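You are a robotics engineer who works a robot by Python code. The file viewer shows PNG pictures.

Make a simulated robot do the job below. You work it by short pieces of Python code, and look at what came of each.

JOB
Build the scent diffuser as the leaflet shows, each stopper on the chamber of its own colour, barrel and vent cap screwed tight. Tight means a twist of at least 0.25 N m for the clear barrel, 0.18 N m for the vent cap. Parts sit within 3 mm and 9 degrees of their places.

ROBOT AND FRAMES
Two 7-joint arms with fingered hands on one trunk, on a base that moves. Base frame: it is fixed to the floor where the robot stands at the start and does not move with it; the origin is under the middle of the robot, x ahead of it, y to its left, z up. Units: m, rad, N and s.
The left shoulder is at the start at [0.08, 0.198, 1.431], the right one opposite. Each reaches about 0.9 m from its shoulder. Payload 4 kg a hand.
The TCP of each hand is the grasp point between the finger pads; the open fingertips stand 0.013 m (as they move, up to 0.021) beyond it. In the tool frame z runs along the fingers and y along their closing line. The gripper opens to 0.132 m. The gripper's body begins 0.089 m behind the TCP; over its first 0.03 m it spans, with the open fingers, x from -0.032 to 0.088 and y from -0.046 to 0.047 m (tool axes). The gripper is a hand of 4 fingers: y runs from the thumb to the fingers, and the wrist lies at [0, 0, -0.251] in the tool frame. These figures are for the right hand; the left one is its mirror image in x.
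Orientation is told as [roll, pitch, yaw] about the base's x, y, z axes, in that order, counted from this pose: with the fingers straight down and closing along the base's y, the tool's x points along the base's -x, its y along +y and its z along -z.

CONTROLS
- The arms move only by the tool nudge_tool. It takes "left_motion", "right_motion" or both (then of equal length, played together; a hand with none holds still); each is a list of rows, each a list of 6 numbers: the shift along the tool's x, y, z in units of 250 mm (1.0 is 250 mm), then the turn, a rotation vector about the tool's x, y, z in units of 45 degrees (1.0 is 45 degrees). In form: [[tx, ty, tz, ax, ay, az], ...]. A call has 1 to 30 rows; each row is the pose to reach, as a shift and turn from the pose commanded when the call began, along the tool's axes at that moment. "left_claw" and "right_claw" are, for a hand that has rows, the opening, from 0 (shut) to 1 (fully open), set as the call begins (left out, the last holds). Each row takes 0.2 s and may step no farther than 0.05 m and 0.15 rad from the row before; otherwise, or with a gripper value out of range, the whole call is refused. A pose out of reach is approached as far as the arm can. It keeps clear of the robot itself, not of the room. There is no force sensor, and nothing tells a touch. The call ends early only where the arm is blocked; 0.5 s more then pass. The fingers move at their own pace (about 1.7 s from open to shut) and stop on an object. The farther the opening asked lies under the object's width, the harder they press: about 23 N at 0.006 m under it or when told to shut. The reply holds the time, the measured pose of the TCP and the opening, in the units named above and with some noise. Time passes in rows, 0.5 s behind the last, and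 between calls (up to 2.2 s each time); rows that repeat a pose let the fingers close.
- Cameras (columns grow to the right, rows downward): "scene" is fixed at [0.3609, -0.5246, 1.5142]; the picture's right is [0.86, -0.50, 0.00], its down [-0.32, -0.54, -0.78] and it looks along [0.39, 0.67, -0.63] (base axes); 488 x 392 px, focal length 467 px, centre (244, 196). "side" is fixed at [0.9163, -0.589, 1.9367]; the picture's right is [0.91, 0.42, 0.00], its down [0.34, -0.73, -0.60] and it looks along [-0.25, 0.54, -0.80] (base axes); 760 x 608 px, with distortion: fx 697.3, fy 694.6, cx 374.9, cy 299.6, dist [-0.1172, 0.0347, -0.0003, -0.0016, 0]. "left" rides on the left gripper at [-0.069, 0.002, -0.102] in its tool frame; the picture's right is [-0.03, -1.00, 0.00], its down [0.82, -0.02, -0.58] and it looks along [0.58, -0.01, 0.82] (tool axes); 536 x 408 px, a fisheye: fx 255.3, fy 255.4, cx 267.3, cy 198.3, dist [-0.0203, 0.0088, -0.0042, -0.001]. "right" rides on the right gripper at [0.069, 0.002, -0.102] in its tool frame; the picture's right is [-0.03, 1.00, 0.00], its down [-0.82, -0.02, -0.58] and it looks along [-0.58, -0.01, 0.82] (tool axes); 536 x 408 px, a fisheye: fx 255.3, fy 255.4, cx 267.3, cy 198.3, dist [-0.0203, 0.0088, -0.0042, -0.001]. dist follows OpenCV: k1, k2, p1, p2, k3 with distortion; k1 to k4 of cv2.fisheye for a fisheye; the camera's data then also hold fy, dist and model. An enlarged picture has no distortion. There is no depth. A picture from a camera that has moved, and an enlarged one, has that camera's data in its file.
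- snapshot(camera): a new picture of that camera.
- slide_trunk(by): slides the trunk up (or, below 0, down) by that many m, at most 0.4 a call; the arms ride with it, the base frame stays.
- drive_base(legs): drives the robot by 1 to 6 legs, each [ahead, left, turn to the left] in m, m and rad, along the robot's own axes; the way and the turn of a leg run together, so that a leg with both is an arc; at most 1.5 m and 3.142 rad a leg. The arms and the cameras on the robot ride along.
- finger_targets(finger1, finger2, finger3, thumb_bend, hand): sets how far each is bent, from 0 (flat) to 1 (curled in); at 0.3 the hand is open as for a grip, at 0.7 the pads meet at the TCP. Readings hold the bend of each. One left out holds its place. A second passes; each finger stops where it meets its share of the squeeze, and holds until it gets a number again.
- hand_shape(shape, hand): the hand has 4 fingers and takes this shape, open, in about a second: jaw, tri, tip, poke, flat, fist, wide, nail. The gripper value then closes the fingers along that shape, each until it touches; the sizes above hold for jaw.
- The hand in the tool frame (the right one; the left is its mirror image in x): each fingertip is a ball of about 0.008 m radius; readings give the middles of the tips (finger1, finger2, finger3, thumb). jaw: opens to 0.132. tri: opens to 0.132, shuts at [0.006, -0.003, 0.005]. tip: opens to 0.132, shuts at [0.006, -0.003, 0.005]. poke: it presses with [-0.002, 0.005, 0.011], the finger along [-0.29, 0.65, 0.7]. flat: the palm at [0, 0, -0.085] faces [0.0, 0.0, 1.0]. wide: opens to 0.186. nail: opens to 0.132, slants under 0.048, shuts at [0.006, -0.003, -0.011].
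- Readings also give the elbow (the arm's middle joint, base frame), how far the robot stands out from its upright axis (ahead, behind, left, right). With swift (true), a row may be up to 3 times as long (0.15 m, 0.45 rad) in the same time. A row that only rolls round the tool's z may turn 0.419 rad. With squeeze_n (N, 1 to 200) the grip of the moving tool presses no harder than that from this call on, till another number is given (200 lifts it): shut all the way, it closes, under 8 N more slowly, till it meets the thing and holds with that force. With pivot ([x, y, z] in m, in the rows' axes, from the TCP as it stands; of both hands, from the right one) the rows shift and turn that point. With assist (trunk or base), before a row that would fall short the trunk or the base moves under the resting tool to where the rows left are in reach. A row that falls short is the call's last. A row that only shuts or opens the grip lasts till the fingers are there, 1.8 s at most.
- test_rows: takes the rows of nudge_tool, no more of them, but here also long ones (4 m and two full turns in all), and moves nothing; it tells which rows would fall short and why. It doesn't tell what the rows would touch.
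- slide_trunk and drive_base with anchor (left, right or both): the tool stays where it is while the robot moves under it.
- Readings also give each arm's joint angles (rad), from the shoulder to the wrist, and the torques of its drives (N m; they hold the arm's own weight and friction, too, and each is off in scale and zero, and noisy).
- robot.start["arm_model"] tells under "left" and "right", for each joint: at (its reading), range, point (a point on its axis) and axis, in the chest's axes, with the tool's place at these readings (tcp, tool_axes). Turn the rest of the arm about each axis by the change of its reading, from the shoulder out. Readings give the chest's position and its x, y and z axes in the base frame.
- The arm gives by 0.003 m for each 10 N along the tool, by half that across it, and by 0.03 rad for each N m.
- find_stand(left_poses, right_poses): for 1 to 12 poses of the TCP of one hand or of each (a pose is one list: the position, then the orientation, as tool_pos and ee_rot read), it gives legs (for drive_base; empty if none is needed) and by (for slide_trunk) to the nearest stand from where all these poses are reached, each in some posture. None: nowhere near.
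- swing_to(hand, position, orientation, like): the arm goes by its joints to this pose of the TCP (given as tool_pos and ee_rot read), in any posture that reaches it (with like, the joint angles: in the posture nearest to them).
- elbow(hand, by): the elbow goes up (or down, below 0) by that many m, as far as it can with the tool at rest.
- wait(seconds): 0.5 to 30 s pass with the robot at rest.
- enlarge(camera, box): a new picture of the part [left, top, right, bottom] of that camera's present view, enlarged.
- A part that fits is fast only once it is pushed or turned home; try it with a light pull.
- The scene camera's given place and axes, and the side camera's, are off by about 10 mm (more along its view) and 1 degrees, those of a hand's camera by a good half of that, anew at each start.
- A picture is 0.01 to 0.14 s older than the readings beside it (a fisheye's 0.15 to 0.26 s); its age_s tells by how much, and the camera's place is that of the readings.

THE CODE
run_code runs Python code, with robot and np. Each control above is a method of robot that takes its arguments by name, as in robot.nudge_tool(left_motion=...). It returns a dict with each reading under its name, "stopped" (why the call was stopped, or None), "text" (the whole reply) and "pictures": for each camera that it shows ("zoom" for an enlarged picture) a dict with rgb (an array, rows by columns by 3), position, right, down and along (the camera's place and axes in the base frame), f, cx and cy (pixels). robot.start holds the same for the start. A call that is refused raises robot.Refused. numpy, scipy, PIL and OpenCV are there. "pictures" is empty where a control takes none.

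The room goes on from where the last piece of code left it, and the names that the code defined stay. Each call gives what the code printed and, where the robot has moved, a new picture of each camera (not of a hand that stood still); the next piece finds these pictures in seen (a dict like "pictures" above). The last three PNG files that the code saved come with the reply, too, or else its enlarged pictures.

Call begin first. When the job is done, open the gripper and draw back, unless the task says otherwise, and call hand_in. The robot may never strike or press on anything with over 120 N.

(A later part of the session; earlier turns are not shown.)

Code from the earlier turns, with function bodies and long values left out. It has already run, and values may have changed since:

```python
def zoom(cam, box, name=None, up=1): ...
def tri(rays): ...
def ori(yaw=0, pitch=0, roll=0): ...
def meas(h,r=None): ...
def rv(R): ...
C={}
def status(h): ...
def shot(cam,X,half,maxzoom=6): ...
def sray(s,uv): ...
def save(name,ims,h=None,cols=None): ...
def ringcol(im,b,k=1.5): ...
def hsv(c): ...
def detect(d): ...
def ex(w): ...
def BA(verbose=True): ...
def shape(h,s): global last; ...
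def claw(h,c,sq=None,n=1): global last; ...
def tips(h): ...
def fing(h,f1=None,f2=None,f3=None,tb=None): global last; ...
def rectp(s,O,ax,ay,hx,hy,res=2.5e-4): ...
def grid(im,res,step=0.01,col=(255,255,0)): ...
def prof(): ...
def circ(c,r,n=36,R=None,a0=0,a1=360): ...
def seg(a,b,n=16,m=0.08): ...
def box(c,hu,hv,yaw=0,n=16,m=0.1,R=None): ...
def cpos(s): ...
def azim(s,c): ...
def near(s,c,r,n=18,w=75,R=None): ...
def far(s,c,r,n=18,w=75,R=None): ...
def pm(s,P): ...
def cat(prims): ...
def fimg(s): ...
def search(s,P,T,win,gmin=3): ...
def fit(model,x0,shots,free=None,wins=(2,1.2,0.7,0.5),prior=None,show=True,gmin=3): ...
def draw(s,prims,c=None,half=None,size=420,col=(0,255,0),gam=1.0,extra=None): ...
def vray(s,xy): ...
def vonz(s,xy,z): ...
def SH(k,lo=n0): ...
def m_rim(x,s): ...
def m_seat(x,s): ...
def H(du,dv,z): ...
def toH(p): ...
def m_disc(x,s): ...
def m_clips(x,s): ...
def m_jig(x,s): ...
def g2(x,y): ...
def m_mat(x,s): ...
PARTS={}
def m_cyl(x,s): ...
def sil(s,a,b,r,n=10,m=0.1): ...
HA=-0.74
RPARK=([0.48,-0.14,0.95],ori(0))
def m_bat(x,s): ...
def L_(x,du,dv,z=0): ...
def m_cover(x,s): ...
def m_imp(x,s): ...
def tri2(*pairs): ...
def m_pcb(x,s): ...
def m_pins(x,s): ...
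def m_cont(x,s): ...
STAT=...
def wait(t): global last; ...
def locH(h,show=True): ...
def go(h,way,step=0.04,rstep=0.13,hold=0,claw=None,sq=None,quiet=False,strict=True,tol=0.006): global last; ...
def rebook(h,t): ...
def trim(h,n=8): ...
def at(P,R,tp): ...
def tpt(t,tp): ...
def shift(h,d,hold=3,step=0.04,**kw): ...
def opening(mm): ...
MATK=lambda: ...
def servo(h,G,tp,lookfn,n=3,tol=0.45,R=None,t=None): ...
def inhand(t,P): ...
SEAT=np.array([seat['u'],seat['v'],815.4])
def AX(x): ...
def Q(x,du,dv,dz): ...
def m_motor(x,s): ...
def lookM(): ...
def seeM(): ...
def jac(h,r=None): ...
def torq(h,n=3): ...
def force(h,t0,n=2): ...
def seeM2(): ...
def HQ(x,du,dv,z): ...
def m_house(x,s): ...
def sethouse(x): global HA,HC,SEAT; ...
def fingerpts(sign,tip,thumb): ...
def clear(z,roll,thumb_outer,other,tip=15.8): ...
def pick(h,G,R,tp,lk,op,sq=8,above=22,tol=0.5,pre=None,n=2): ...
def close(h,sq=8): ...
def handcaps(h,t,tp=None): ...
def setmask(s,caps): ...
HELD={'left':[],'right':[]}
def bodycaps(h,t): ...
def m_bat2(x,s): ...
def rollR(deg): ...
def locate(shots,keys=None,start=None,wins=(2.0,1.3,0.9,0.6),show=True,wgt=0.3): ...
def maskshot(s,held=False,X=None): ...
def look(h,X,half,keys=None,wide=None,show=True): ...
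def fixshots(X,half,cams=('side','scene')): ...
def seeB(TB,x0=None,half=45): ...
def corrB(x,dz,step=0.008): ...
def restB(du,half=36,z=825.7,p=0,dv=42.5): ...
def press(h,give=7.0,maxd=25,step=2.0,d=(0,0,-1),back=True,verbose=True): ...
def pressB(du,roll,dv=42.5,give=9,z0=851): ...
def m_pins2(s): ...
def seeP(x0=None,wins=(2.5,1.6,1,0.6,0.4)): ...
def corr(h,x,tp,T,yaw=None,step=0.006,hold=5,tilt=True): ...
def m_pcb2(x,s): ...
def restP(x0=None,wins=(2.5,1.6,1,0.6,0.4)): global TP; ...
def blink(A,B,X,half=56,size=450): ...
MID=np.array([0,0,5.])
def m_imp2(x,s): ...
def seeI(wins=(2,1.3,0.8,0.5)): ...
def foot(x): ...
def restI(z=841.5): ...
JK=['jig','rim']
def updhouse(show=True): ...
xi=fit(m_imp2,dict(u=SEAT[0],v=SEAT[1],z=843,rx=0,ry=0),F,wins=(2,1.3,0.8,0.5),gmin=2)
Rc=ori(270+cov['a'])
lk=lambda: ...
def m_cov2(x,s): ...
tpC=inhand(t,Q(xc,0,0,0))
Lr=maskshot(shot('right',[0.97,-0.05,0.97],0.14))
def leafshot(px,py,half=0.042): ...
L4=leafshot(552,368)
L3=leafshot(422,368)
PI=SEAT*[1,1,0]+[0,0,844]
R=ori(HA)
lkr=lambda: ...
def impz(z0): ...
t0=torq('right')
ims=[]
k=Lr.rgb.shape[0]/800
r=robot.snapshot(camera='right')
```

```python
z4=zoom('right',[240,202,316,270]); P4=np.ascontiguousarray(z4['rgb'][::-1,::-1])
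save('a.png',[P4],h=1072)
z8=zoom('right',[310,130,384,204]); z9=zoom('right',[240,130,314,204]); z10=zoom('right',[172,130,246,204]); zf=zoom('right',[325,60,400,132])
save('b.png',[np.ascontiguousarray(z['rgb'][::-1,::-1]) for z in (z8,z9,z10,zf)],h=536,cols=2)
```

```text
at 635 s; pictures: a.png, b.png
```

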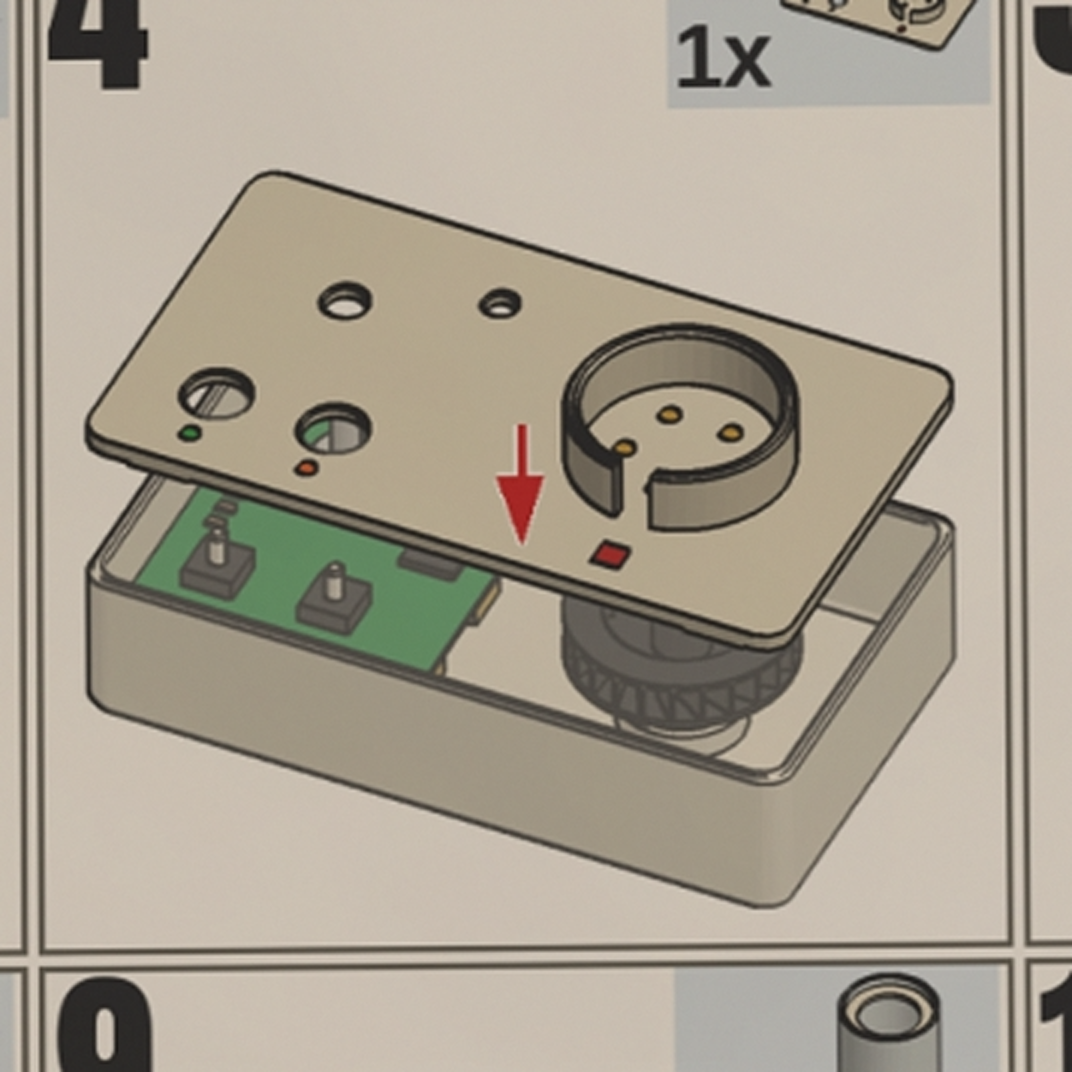

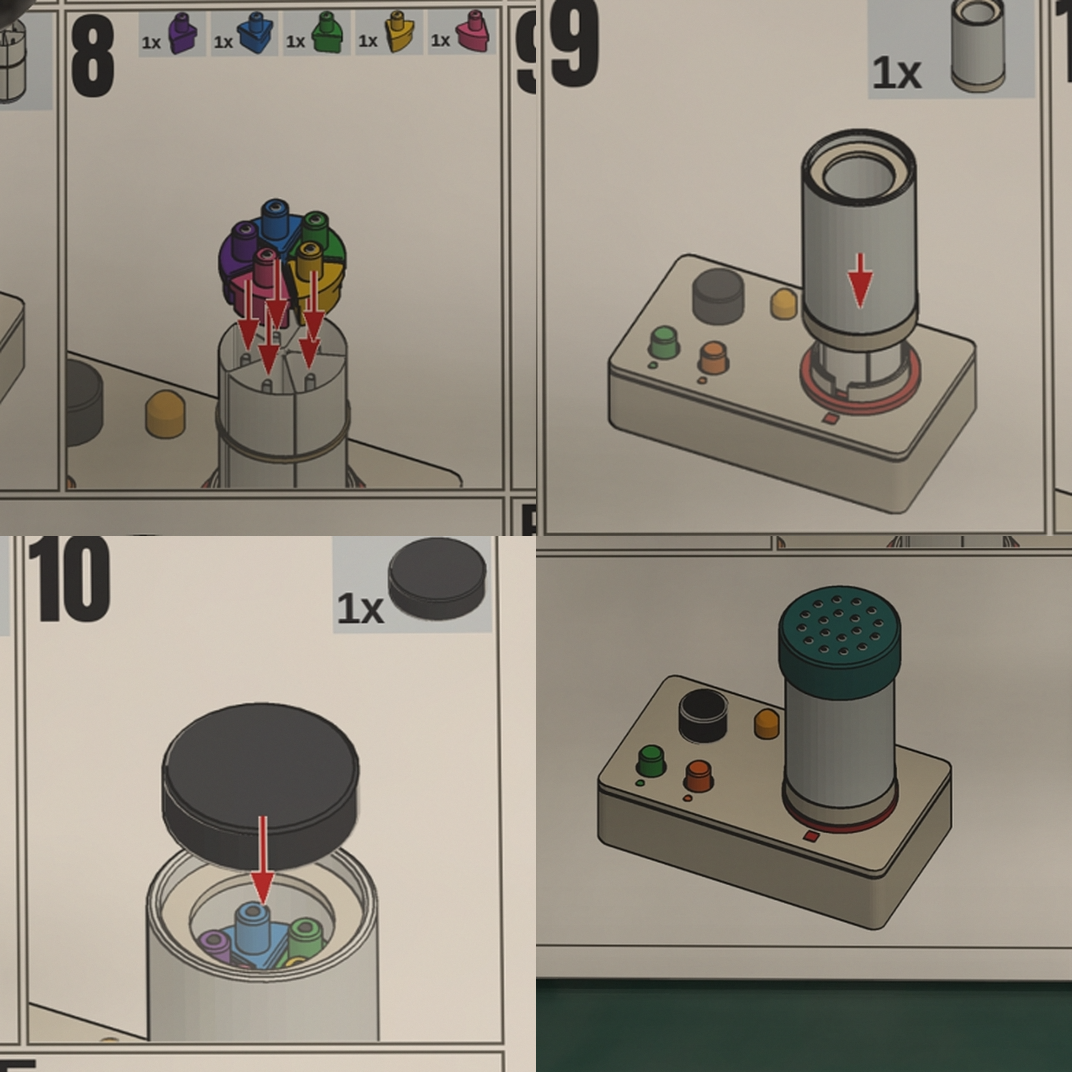

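```python
go('right',[([0.72,-0.13,1.03],ori(0)),([0.52,-0.14,1.03],ori(0)),RPARK],hold=2,quiet=True)
updhouse()
del STAT['cover0']
HELD['left']=[(tpC+[-62,a,0],tpC+[62,a,0],19) for a in(-28,0,28)]
shift('left',[0,0,16],step=0.004,hold=0); shift('left',[0,0,70])
TC=H(0,0,850.7)
go('left',[at([700,20,910],Rc,tpC),at(TC+[0,0,40],Rc,tpC)],hold=5)
def seeC(wins=(2.2,1.4,0.9,0.6,0.4),half=88,keys=None):
    S,t=look('left',tpt(C['left'],tpC)+[0,-10,0],62,keys or JK,[(H(0,-70,830),85)]); P=tpt(t,tpC); F=fixshots(P,80)
    F.append(look('right',P,85,keys or JK,[(H(0,0,830),100)])[0][0])
    x=fit(m_cov2,dict(u=P[0],v=P[1],z=P[2],a=HA,rx=0,ry=0),[S[0]]+F,wins=wins); c=Q(x,0,0,0)
    print('cover-target',(c-TC).round(2),'yaw',round(x['a']-HA,2),'inhand',inhand(t,c).round(2))
    save('a.png',[draw(s,m_cov2(x,s),c-[0,0,8],half,620) for s in F[1:]],cols=2); return x,t
xc,t=seeC()
```

```text
u=653.38(±0.03) v=-89.99(±0.05) a=-0.74(±0.05) | inl 152/192 med 0.06
left pos [651.8 -97.3 891.3] dpos [-1.8 -0.6 -2.4] drot(deg) [ 0.23 -0.12  0.15] w 81.6
loc left [652.  -96.9 891.2] -cmd [-1.6 -0.2 -2.5] [ 0.26 -0.13  0.19] -meas [ 0.2  0.4 -0.1] [ 0.04 -0.01  0.04] inl 76/80
loc right [ 478.6 -141.9  953.5] -cmd [-1.4 -1.9  3.5] [ 0.02 -0.05  0.17] -meas [ 0.1  0.3 -0. ] [0.07 0.01 0.08] inl 185/244
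u=651.95(±0.04) v=-90.11(±0.03) z=888.42(±0.05) a=-0.84(±0.05) rx=-0.06(±0.05) ry=-0.24(±0.10) | inl 244/622 med 0.22
cover-target [-1.43 -0.12 37.72] yaw -0.1 inhand [ 6.8  -0.15  2.83]
at 644 s; pictures: scene, right, left, side, a.png
```

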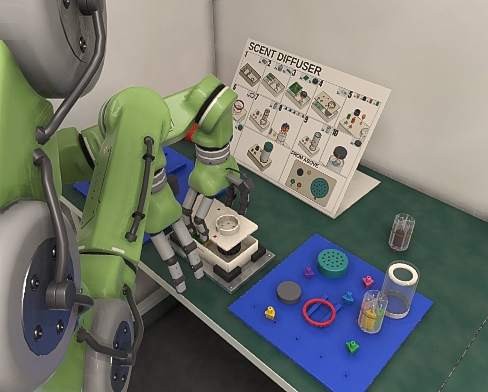

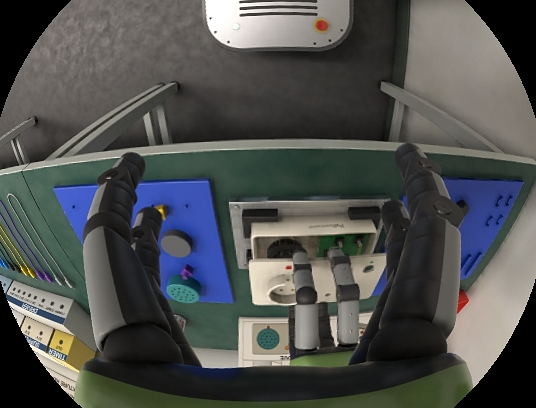

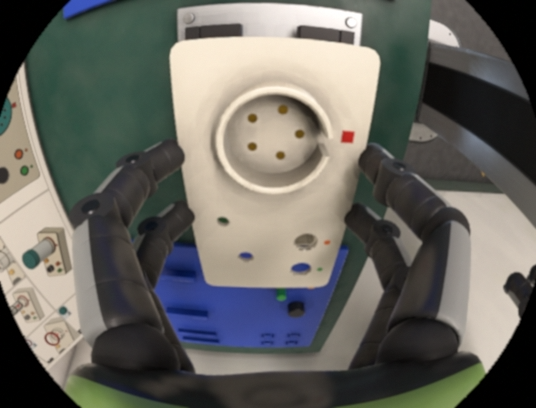

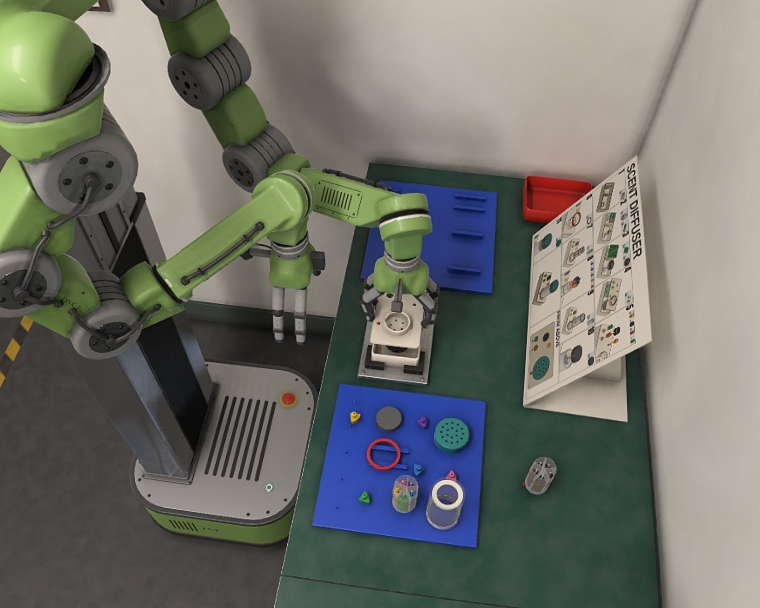

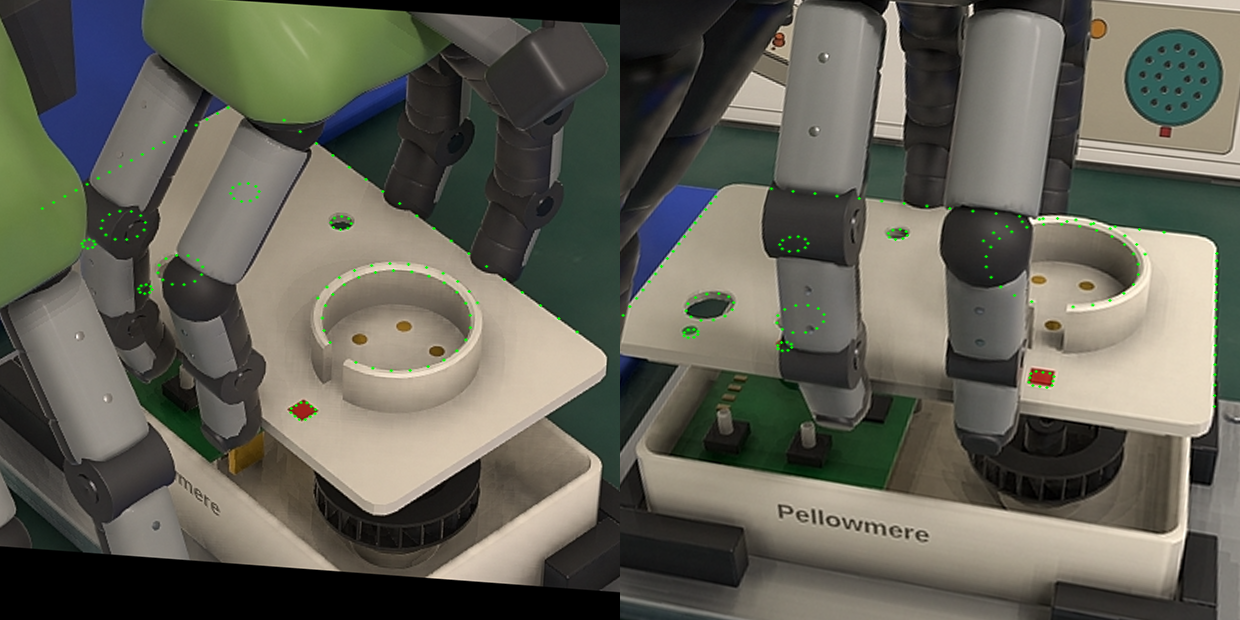

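```python
tpC=inhand(t,Q(xc,0,0,0))
corr('left',xc,tpC,TC+[0.4,0.7,18],HA,tilt=False); xc,t=seeC(keys=['jig'])
corr('left',xc,tpC,TC+[0.4,0.7,16],HA,tilt=False); t0=torq('left')
shift('left',[0,0,-7],step=0.001,hold=4); print(force('left',t0).round(1)); xc,t=seeC(keys=['jig'])
```

```text
loc left [655.4 -94.9 874.4] -cmd [-0.1  1.   0.4] [ 0.24 -0.1   0.03] -meas [-0.3 -0.  -0.1] [ 0.02  0.01 -0.03] inl 38/67
loc right [ 478.6 -141.7  953.4] -cmd [-1.4 -1.7  3.4] [ 0.01 -0.05  0.15] -meas [ 0.4  0.5 -0.2] [0.06 0.01 0.06] inl 158/173
u=655.06(±0.04) v=-88.17(±0.04) z=870.68(±0.05) a=-0.97(±0.05) rx=0.19(±0.04) ry=0.08(±0.08) | inl 283/622 med 0.15
cover-target [ 1.69  1.82 19.98] yaw -0.23 inhand [ 6.7  -0.43  3.78]
[ 0.3 -0.3 -0.7  0.1  0.1 -0. ]
loc left [653.4 -97.8 862.7] -cmd [-0.8 -0.8 -0.4] [ 0.36 -0.18  0.43] -meas [ 0.2  0.1 -0. ] [ 0.02 -0.01 -0.02] inl 37/64
loc right [ 478.6 -141.8  953.5] -cmd [-1.4 -1.8  3.5] [ 0.   -0.05  0.16] -meas [ 0.3  0.4 -0.1] [0.06 0.01 0.07] inl 140/160
u=653.27(±0.04) v=-90.98(±0.03) z=859.85(±0.05) a=-0.36(±0.05) rx=0.27(±0.06) ry=-0.11(±0.09) | inl 277/622 med 0.18
cover-target [-0.11 -0.99  9.15] yaw 0.38 inhand [ 6.82 -0.1   2.84]
at 651 s; pictures: scene, left, side, a.png
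```

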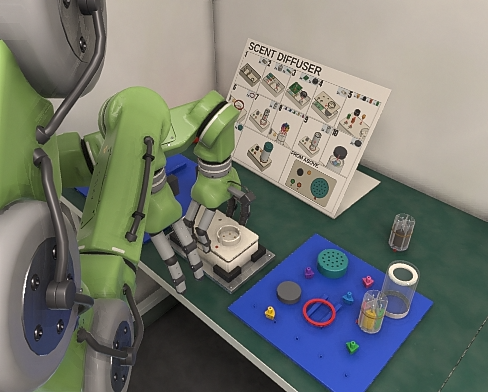

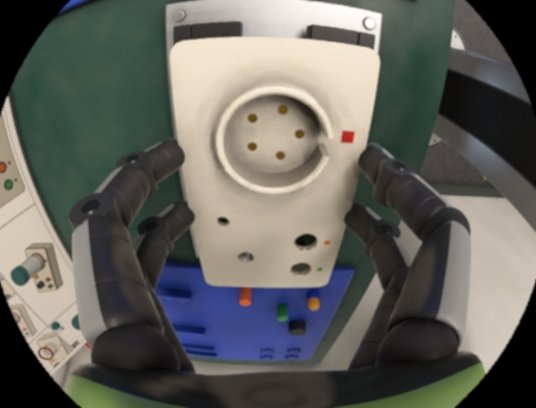

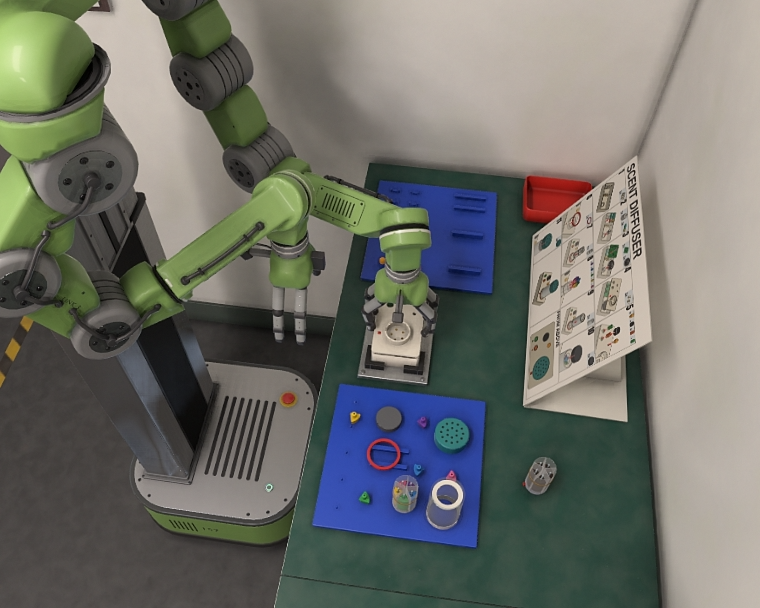

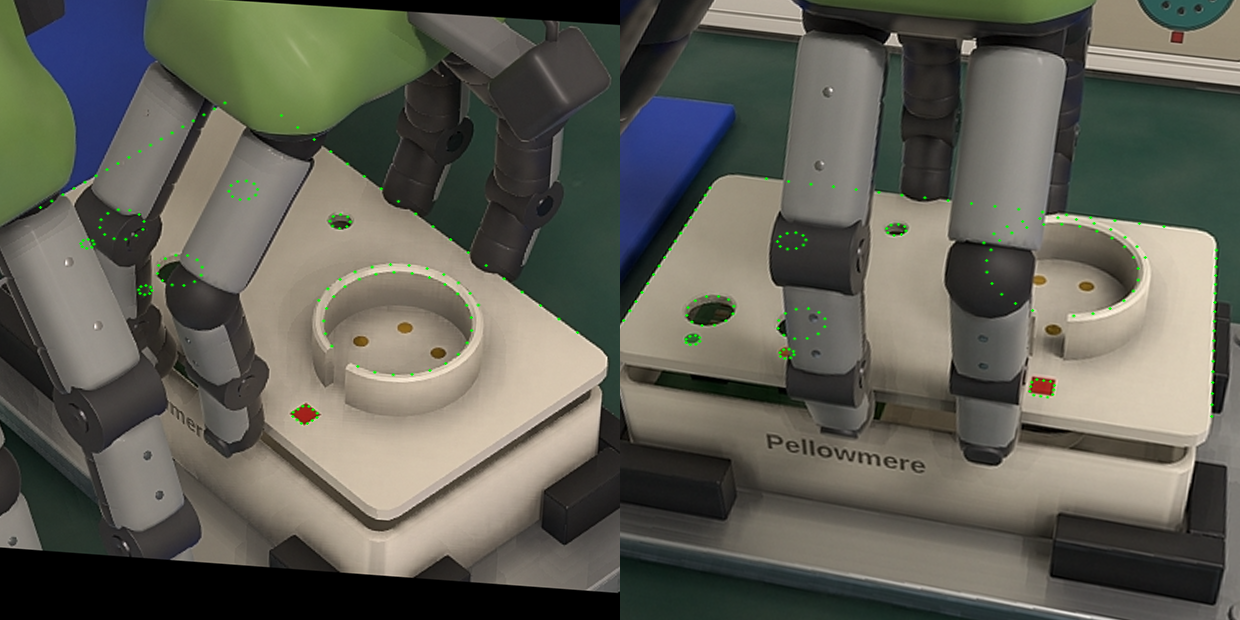

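```python
corr('left',xc,tpC,TC+[0,0,6],HA,tilt=False,step=0.001); print(force('left',t0).round(1)); xc,t=seeC(keys=['jig'])
e=TC-Q(xc,0,0,0); shift('left',[e[0]*0.7,e[1]*0.7,-2.5],step=0.001,hold=4); print(force('left',t0).round(1)); xc,t=seeC(keys=['jig'])
e=TC-Q(xc,0,0,0); shift('left',[e[0]*0.5,e[1]*0.5,-2.5],step=0.001,hold=4); print(force('left',t0).round(1)); xc,t=seeC(keys=['jig']); print(tips('left'))
```

```text
[ 0.5 -0.7 -0.3  0.2  0.1  0. ]
loc left [653.2 -96.6 859.5] -cmd [-1.1 -0.6 -0.4] [ 0.4  -0.13  0.13] -meas [ 0.4  1.2 -0.3] [ 0.06 -0.01  0.05] inl 37/69
loc right [ 478.6 -141.8  953.4] -cmd [-1.4 -1.8  3.4] [ 0.   -0.05  0.16] -meas [ 0.4  0.4 -0.2] [0.06 0.01 0.07] inl 146/164
u=653.59(±0.04) v=-89.87(±0.05) z=856.68(±0.05) a=-0.74(±0.05) rx=0.17(±0.04) ry=0.16(±0.08) | inl 297/622 med 0.16
cover-target [0.22 0.12 5.98] yaw -0.0 inhand [6.7  0.35 2.82]
[ 0.4  0.4 -0.2 -0.   0.1 -0. ]
loc left [653.1 -96.9 857.4] -cmd [-1.1 -0.9  0.1] [ 0.31 -0.16  0.18] -meas [-0.3  0.4 -0.1] [ 0.03  0.01 -0.02] inl 36/75
loc right [ 478.6 -141.8  953.4] -cmd [-1.4 -1.8  3.4] [ 0.   -0.05  0.15] -meas [ 0.3  0.4 -0.2] [0.06 0.01 0.06] inl 145/167
u=652.90(±0.04) v=-90.15(±0.03) z=854.03(±0.05) a=-0.91(±0.05) rx=0.22(±0.05) ry=0.17(±0.08) | inl 357/622 med 0.12
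cover-target [-0.47 -0.16  3.33] yaw -0.18 inhand [ 6.76 -0.24  3.44]
[-0.1 -0.4 -0.7  0.   0.1 -0. ]
loc left [652.9 -96.2 854.8] -cmd [-1.4 -0.2 -0.1] [ 0.3  -0.18  0.22] -meas [ 0.2 -0.1 -0. ] [ 0.01 -0.01  0.02] inl 46/79
loc right [ 478.6 -141.7  953.5] -cmd [-1.4 -1.7  3.5] [ 0.   -0.05  0.15] -meas [ 0.3  0.4 -0.1] [0.06 0.   0.06] inl 151/168
u=653.02(±0.04) v=-89.43(±0.04) z=851.59(±0.06) a=-0.91(±0.05) rx=0.24(±0.04) ry=-0.10(±0.08) | inl 337/622 med 0.14
cover-target [-0.36  0.56  0.89] yaw -0.17 inhand [6.73 0.02 3.23]
[[-18.1, 48.6, 5.2], [17.9, 49.4, 5.5], [17.6, -50.2, 5.0], [-18.0, -50.8, 4.8]]
at 657 s; pictures: scene, left, side, a.png
```

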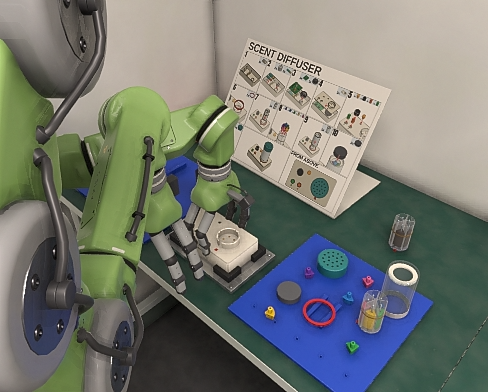

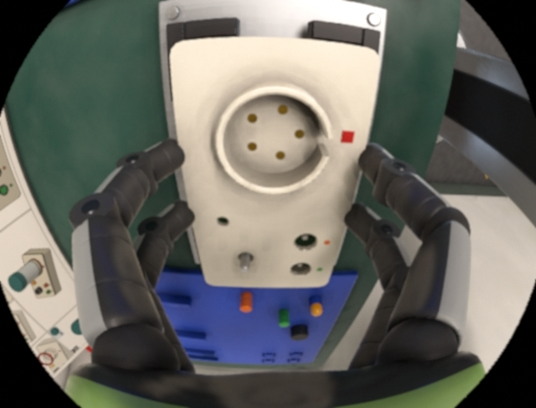

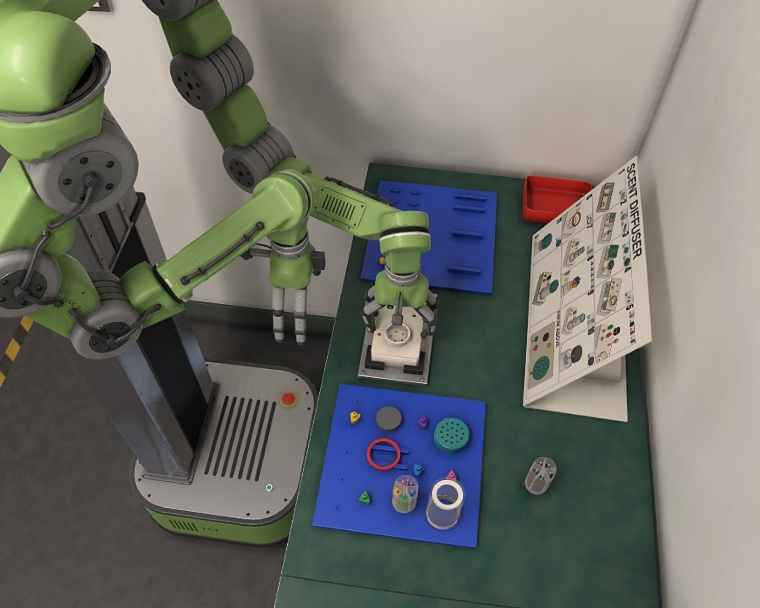

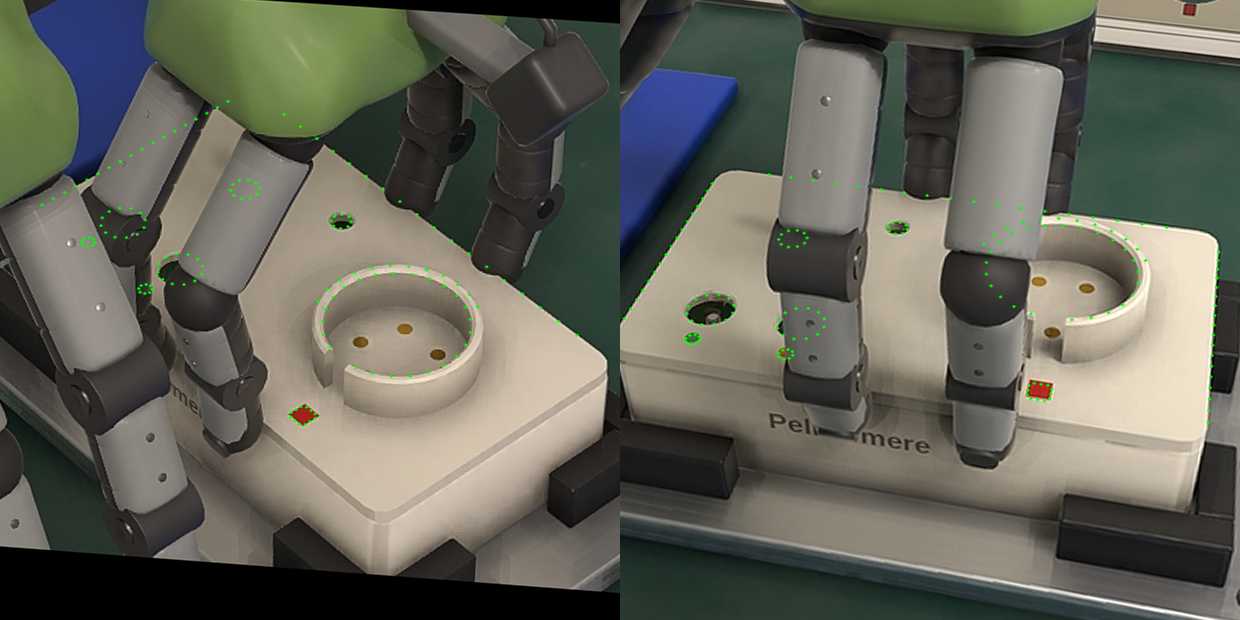

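```python
shift('left',[0.3,-0.4,-1.5],step=0.001,hold=4); claw('left',opening(102)); HELD['left']=[]
shift('left',[0,0,35],step=0.008,hold=2)
def restC(x0,show=True,wins=(1.6,1.0,0.6,0.4),free=None):
    F=fixshots(Q(x0,0,0,0),80); F.append(look('right',Q(x0,0,0,0),85,['jig'],[(H(0,0,830),100)],show=False)[0][0])
    x=fit(m_cov2,x0,F,wins=wins,show=show,free=free); return x,F
xc,F=restC(dict(xc,z=850.7))
def pressat(h,P,R,tp,give,above=20,lk=None,maxd=24,step=2.5,sq=15,clear=25):
    P=np.array(P,float)
    go(h,[at(P+[0,0,above+15],R,tp)],claw=0,sq=sq,hold=3,quiet=True); go(h,[at(P+[0,0,above],R,tp)],hold=3,quiet=True)
    t=lk()[1] if lk else meas(h); e=P+[0,0,above]-tpt(t,tp)
    shift(h,[e[0],e[1],0],hold=1); shift(h,[0,0,e[2]-above+2],step=0.005,hold=3)
    g=press(h,give=give,maxd=maxd,step=step,back=False); shift(h,[0,0,g+clear],step=0.005,hold=0,tol=0.03)
pressat('left',Q(xc,0,5,8.4),ori(180+HA),MID,17)
pressat('left',Q(xc,-4,68,8.4),ori(180+HA),MID,13)
pressat('left',Q(xc,0,-69,8.4),ori(180+HA),MID,13) if False else None
go('left',[([0.66,0.08,0.94],ori(180))],quiet=True,hold=2)
xc,F=restC(xc)
save('a.png',[draw(s,m_cov2(xc,s),Q(xc,0,0,-8),92,520) for s in F])
```

```text
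Traceback (most recent call last):
  File "code85", line 7, in <module>
    xc,F=restC(dict(xc,z=850.7))
         ~~~~~^^^^^^^^^^^^^^^^^^
  File "code85", line 6, in restC
    x=fit(m_cov2,x0,F,wins=wins,show=show,free=free); return x,F
  File "code21", line 51, in fit
    sol=least_squares(res,[x[k] for k in free],loss='cauchy',f_scale=max(0.12,win*0.2),diff_step=None,max_nfev=25)
  File "code21", line 48, in res
    R.append((((pm(s,cat(model(y,s))[0])-q)*nn).sum(1)/sc*wt)[ok])
                ~~~~~~~~~~~~~~~~~~~~~~~~^~
ValueError: operands could not be broadcast together with shapes (160,2) (142,2)
at 661 s; pictures: scene, left, side, 1301_zoom.png, 1302_zoom.png, 1303_zoom.png
```

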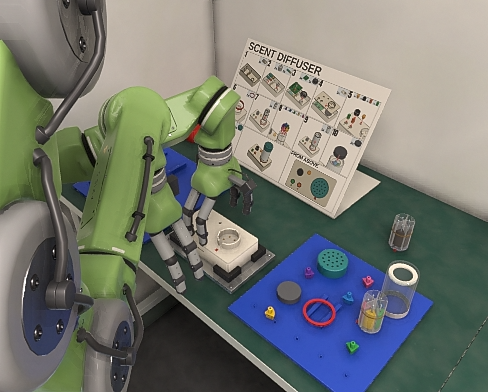

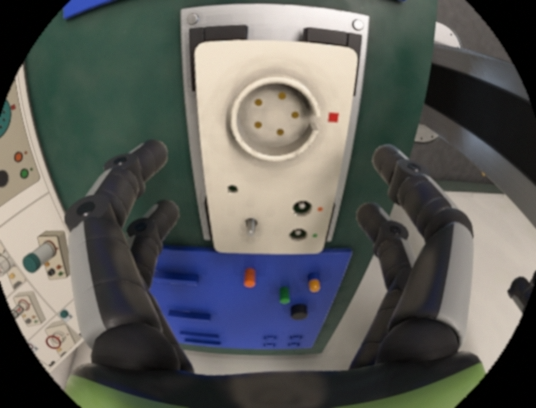

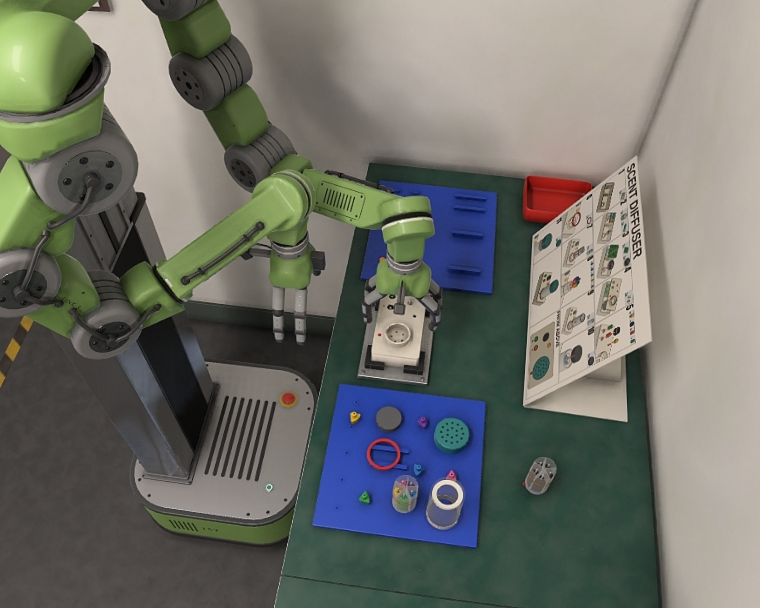

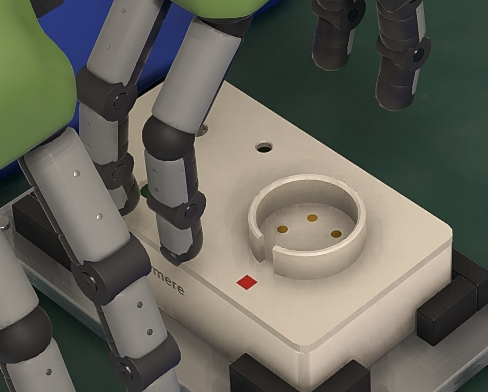

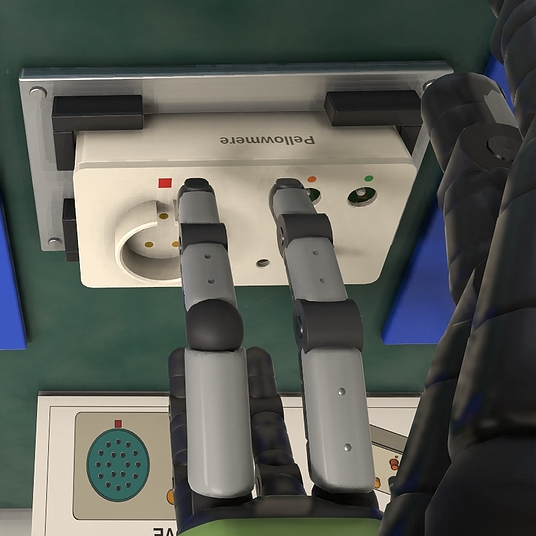

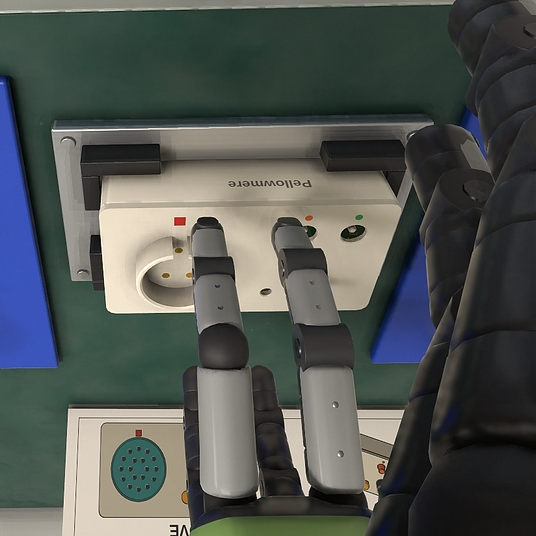

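```python
def m_cov2(x,s):
    R=AX(x); cp=cpos(s)-np.array([653,-90,850]); c=Q(x,-0.05,-35.94,13)
    top=box(Q(x,0,0,0),44.05,77.97,n=18,R=R); vis=[cp[1]<-78,cp[0]>54,cp[1]>78,cp[0]<-44]
    P=[a for a,v in zip(top,vis) if not v]+[circ(c,20.31,24,R,195,525),far(s,c,23.39,12,70,R)]
    return P+[circ(Q(x,-22.28,dv,0),6.43,12,R) for dv in(56.59,30.73)]+[circ(Q(x,13.55,44.59,0),4.17,10,R),circ(Q(x,25.53,15.78,0),2.93,8,R)]+[circ(Q(x,-34.98,dv,0),1.9,8,R) for dv in(56.8,30.9)]+box(Q(x,-33.96,-35.9,0),2.9,2.9,n=3,R=R,m=0.2)
xc,F=restC(dict(xc,z=850.7))
def pressat(h,P,R,tp,give,above=20,lk=None,maxd=24,step=2.5,sq=15,clear=25):
    P=np.array(P,float)
    go(h,[at(P+[0,0,above+15],R,tp)],claw=0,sq=sq,hold=3,quiet=True); go(h,[at(P+[0,0,above],R,tp)],hold=3,quiet=True)
    t=lk()[1] if lk else meas(h); e=P+[0,0,above]-tpt(t,tp)
    shift(h,[e[0],e[1],0],hold=1); shift(h,[0,0,e[2]-above+2],step=0.005,hold=3)
    g=press(h,give=give,maxd=maxd,step=step,back=False); shift(h,[0,0,g+clear],step=0.005,hold=0,tol=0.03)
pressat('left',Q(xc,0,5,8.4),ori(180+HA),MID,17)
pressat('left',Q(xc,0,68,8.4),ori(180+HA),MID,13)
go('left',[([0.66,0.08,0.94],ori(180))],quiet=True,hold=2)
xc,F=restC(xc)
save('a.png',[draw(s,m_cov2(xc,s),Q(xc,0,0,-8),92,520) for s in F])
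```

```text
u=653.47(±0.04) v=-90.10(±0.05) z=851.15(±0.06) a=-0.83(±0.05) rx=0.22(±0.07) ry=0.11(±0.10) | inl 257/462 med 0.13
press cmd:moved/force 2:0.9/-0N 5:1.0/4N 8:1.2/12N 10:1.4/15N 12:1.4/19N 15:2.0/23N 18:2.1/28N 20:2.3/34N | give 17.7 left pos [655.3 -87.5 864.5] dpos [-0.2 -2.7 17.5] drot(deg) [ 0.33 -0.86  0.29] w 0.1 [[-17.6, 4.8, 5.4], [17.9, 4.2, 5.2], [18.6, -4.9, 5.1], [-17.7, -6.3, 4.9]]
press cmd:moved/force 2:4.3/2N 5:5.0/5N 8:5.3/12N 10:5.4/15N 12:4.6/21N 15:4.7/29N 18:4.7/31N 20:4.8/37N | give 15.2 left pos [655.4 -22.1 864.5] dpos [-0.3  0.1 17.7] drot(deg) [ 0.45 -0.81  0.35] w 0.1 [[-17.6, 4.8, 5.4], [18.7, 4.2, 4.4], [17.6, -6.1, 4.8], [-17.7, -6.3, 4.9]]
u=653.58(±0.03) v=-90.64(±0.05) z=851.28(±0.05) a=-0.74(±0.04) rx=0.05(±0.04) ry=-0.01(±0.06) | inl 334/462 med 0.11
at 697 s; pictures: scene, left, side, a.png
```

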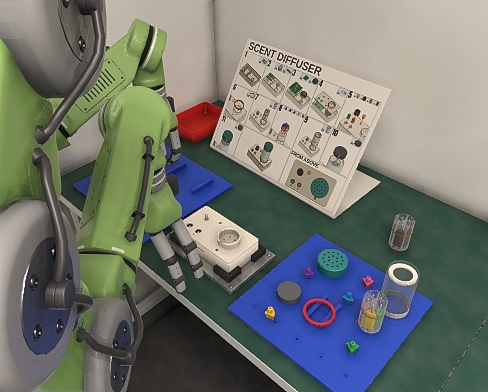

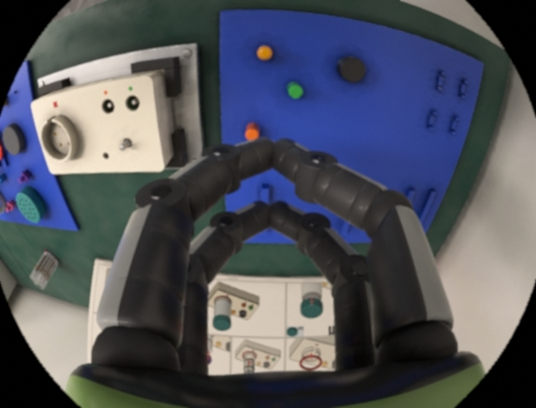

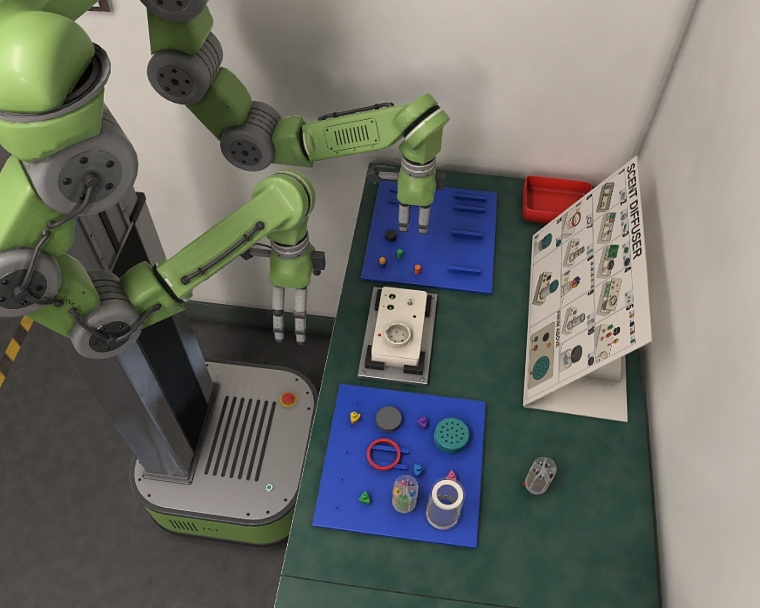

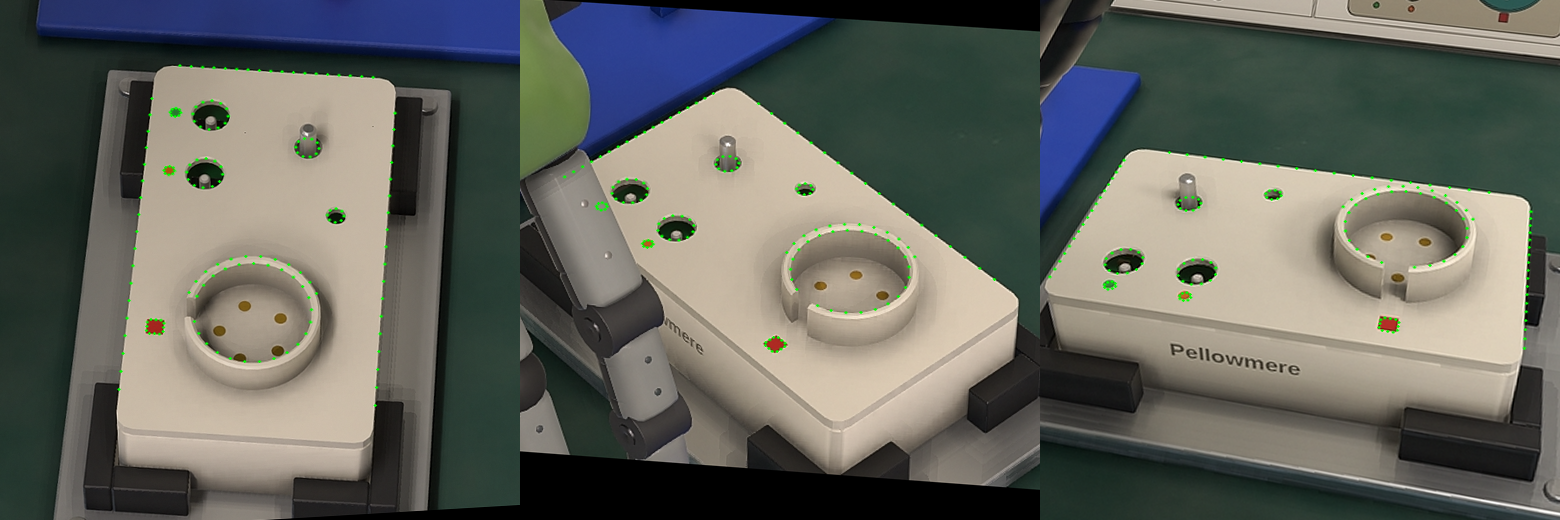

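```python
CV=dict(xc,rx=0,ry=0); STAT.pop('rim'); STAT['cover']=lambda s:m_cov2(CV,s); JK=['jig','cover']
def updcover(show=True):
    F=fixshots(Q(CV,0,0,0),80)
    for s in F: maskshot(s,True)
    x=fit(m_cov2,CV,F,free=['u','v','a'],wins=(1.3,0.9,0.6,0.4),show=show,prior=dict(a=0.3)); CV.update(x); return F
G=Q(CV,0,-35.94,9.8); R=ori(270+HA)
lk=lambda:look('left',G,50,JK,[(G+[0,-20,-20],85)],show=False)
t=pick('left',G,R,MID,lk,48,above=18,tol=0.7,n=1); close('left',sq=14)
A=fixshots(Q(CV,0,0,-10),90); shift('left',[0,0,4],step=0.001,hold=4); print(status('left')); B=fixshots(Q(CV,0,0,-10),90)
shift('left',[0,0,-4.5],step=0.001,hold=3); claw('left',opening(48)); shift('left',[0,0,40],step=0.008,hold=0)
save('a.png',blink(A,B,Q(CV,0,0,-10),92,560))
```

```text
above err [ 1.03 -0.52 -1.56] rot [0.39 0.08 0.12]
 err [-0.32  1.17  1.28]
 err [-0.47  0.75  0.89]
closed 0.0305 [[-18.1, 20.8, 5.5], [17.9, 22.5, 4.2], [17.7, -23.3, 4.6], [-18.6, -22.4, 4.9]]
left pos [ 652.4 -126.7  869.2] dpos [-1.4 -0.8 -0.6] drot(deg) [0.29 0.11 0.01] w 30.2
at 713 s; pictures: scene, left, side, a.png
```

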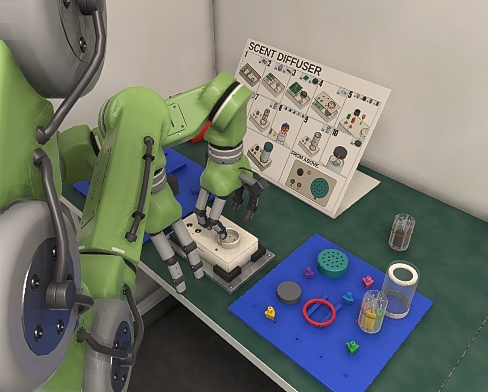

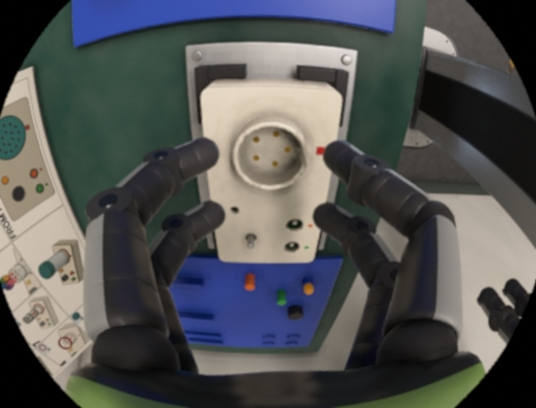

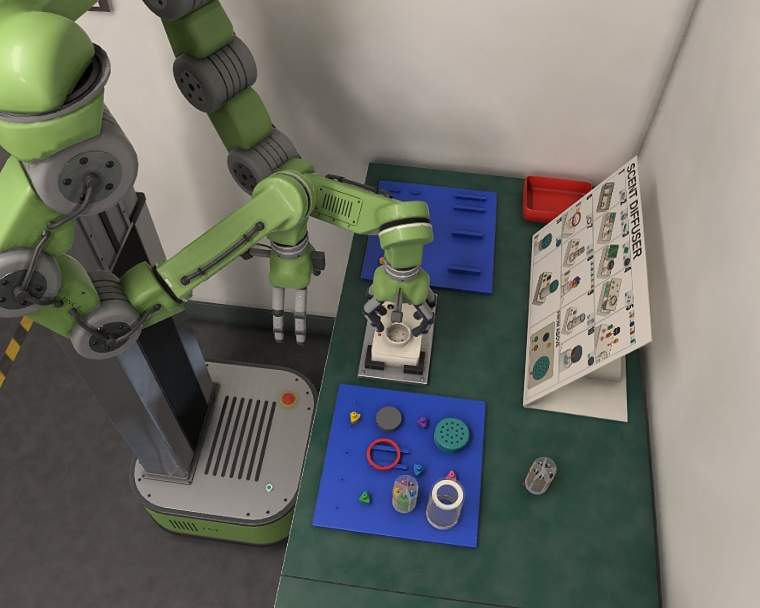

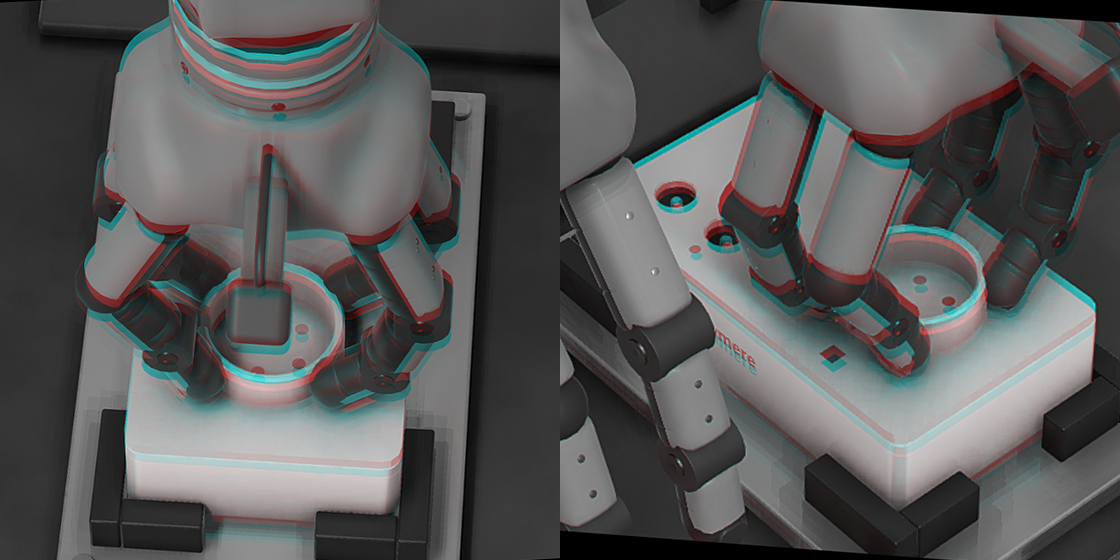

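```python
go('left',[([0.66,0.02,0.93],ori(225)),([0.66,0.10,0.90],ori(180))],claw=opening(70),hold=3,quiet=True)
F=updcover()
Pl=np.array([600,77,822.]); S,t=look('left',Pl,22,MATK()+['jig'],[([630,90,815],90)]); s1=fixshots(Pl,20,['side'])[0]; s2=look('right',Pl,22,['jig','matA','cover'],[([620,20,815],120)])[0][0]
def m_led(x,s):
    R=AX(x); P=[near(s,Q(x,0,0,0),x['r'],12,70,R)]+sil(s,Q(x,0,0,0),Q(x,0,0,x['h']),x['r'],5,0.1)
    c=Q(x,0,0,x['h']); d=cpos(s)-c; d/=np.linalg.norm(d); e1=np.cross([0,0,1],d); e1/=np.linalg.norm(e1); e2=np.cross(d,e1)
    a=np.radians(np.linspace(15,165,14)); k=np.sqrt(d[2]**2*x['r']**2+(1-d[2]**2)*x['c']**2)
    return P+[(c+np.outer(np.cos(a)*x['r'],e1)+np.outer(np.sin(a)*k,e2),(lambda T:T/np.linalg.norm(T,axis=1)[:,None])(np.outer(-np.sin(a)*x['r'],e1)+np.outer(np.cos(a)*k,e2)))]
xl=fit(m_led,dict(u=599.7,v=75.5,z=818.5,r=6,h=7.5,c=4.5),[S[0],s1,s2],wins=(2.5,1.6,1,0.6,0.4))
Po=np.array([674,66,820.]); So=shot('left',Po/1000,0.022); So.tool=t; o1=fixshots(Po,20,['side'])[0]
xo=fit(m_cyl,dict(u=674.1,v=66,r=5.93,zt=827.3,zb=809.6),[So,o1],free=['u','v'],wins=(3,2,1.2,0.6)); PARTS['orange']['x']=xo
save('a.png',[draw(s,m_led(xl,s),Pl,16,380,gam=0.8) for s in (S[0],s1,s2)]+[draw(s,m_cyl(xo,s),Po,16,380,gam=0.8) for s in (So,o1)],cols=3)
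```

```text
u=653.55(±0.03) v=-89.74(±0.04) a=-0.76(±0.04) | inl 245/302 med 0.08
loc left [659.   99.4 901.2] -cmd [-1.  -0.6  1.2] [ 0.4  -0.2   0.05] -meas [ 0.6 -0.1  0.7] [-0.   -0.02  0.1 ] inl 170/242
loc right [ 478.6 -141.6  954. ] -cmd [-1.4 -1.6  4. ] [-0.1  -0.01  0.18] -meas [-0.2 -0.1 -0.5] [-0.1   0.05  0.09] inl 199/285
u=600.35(±0.05) v=75.41(±0.06) z=818.91(±0.19) r=6.01(±0.05) h=7.87(±0.77) c=2.29(±2.51) | inl 79/108 med 0.05
u=674.12(±0.05) v=65.34(±0.05) | inl 95/104 med 0.09
at 717 s; pictures: scene, left, side, a.png
```

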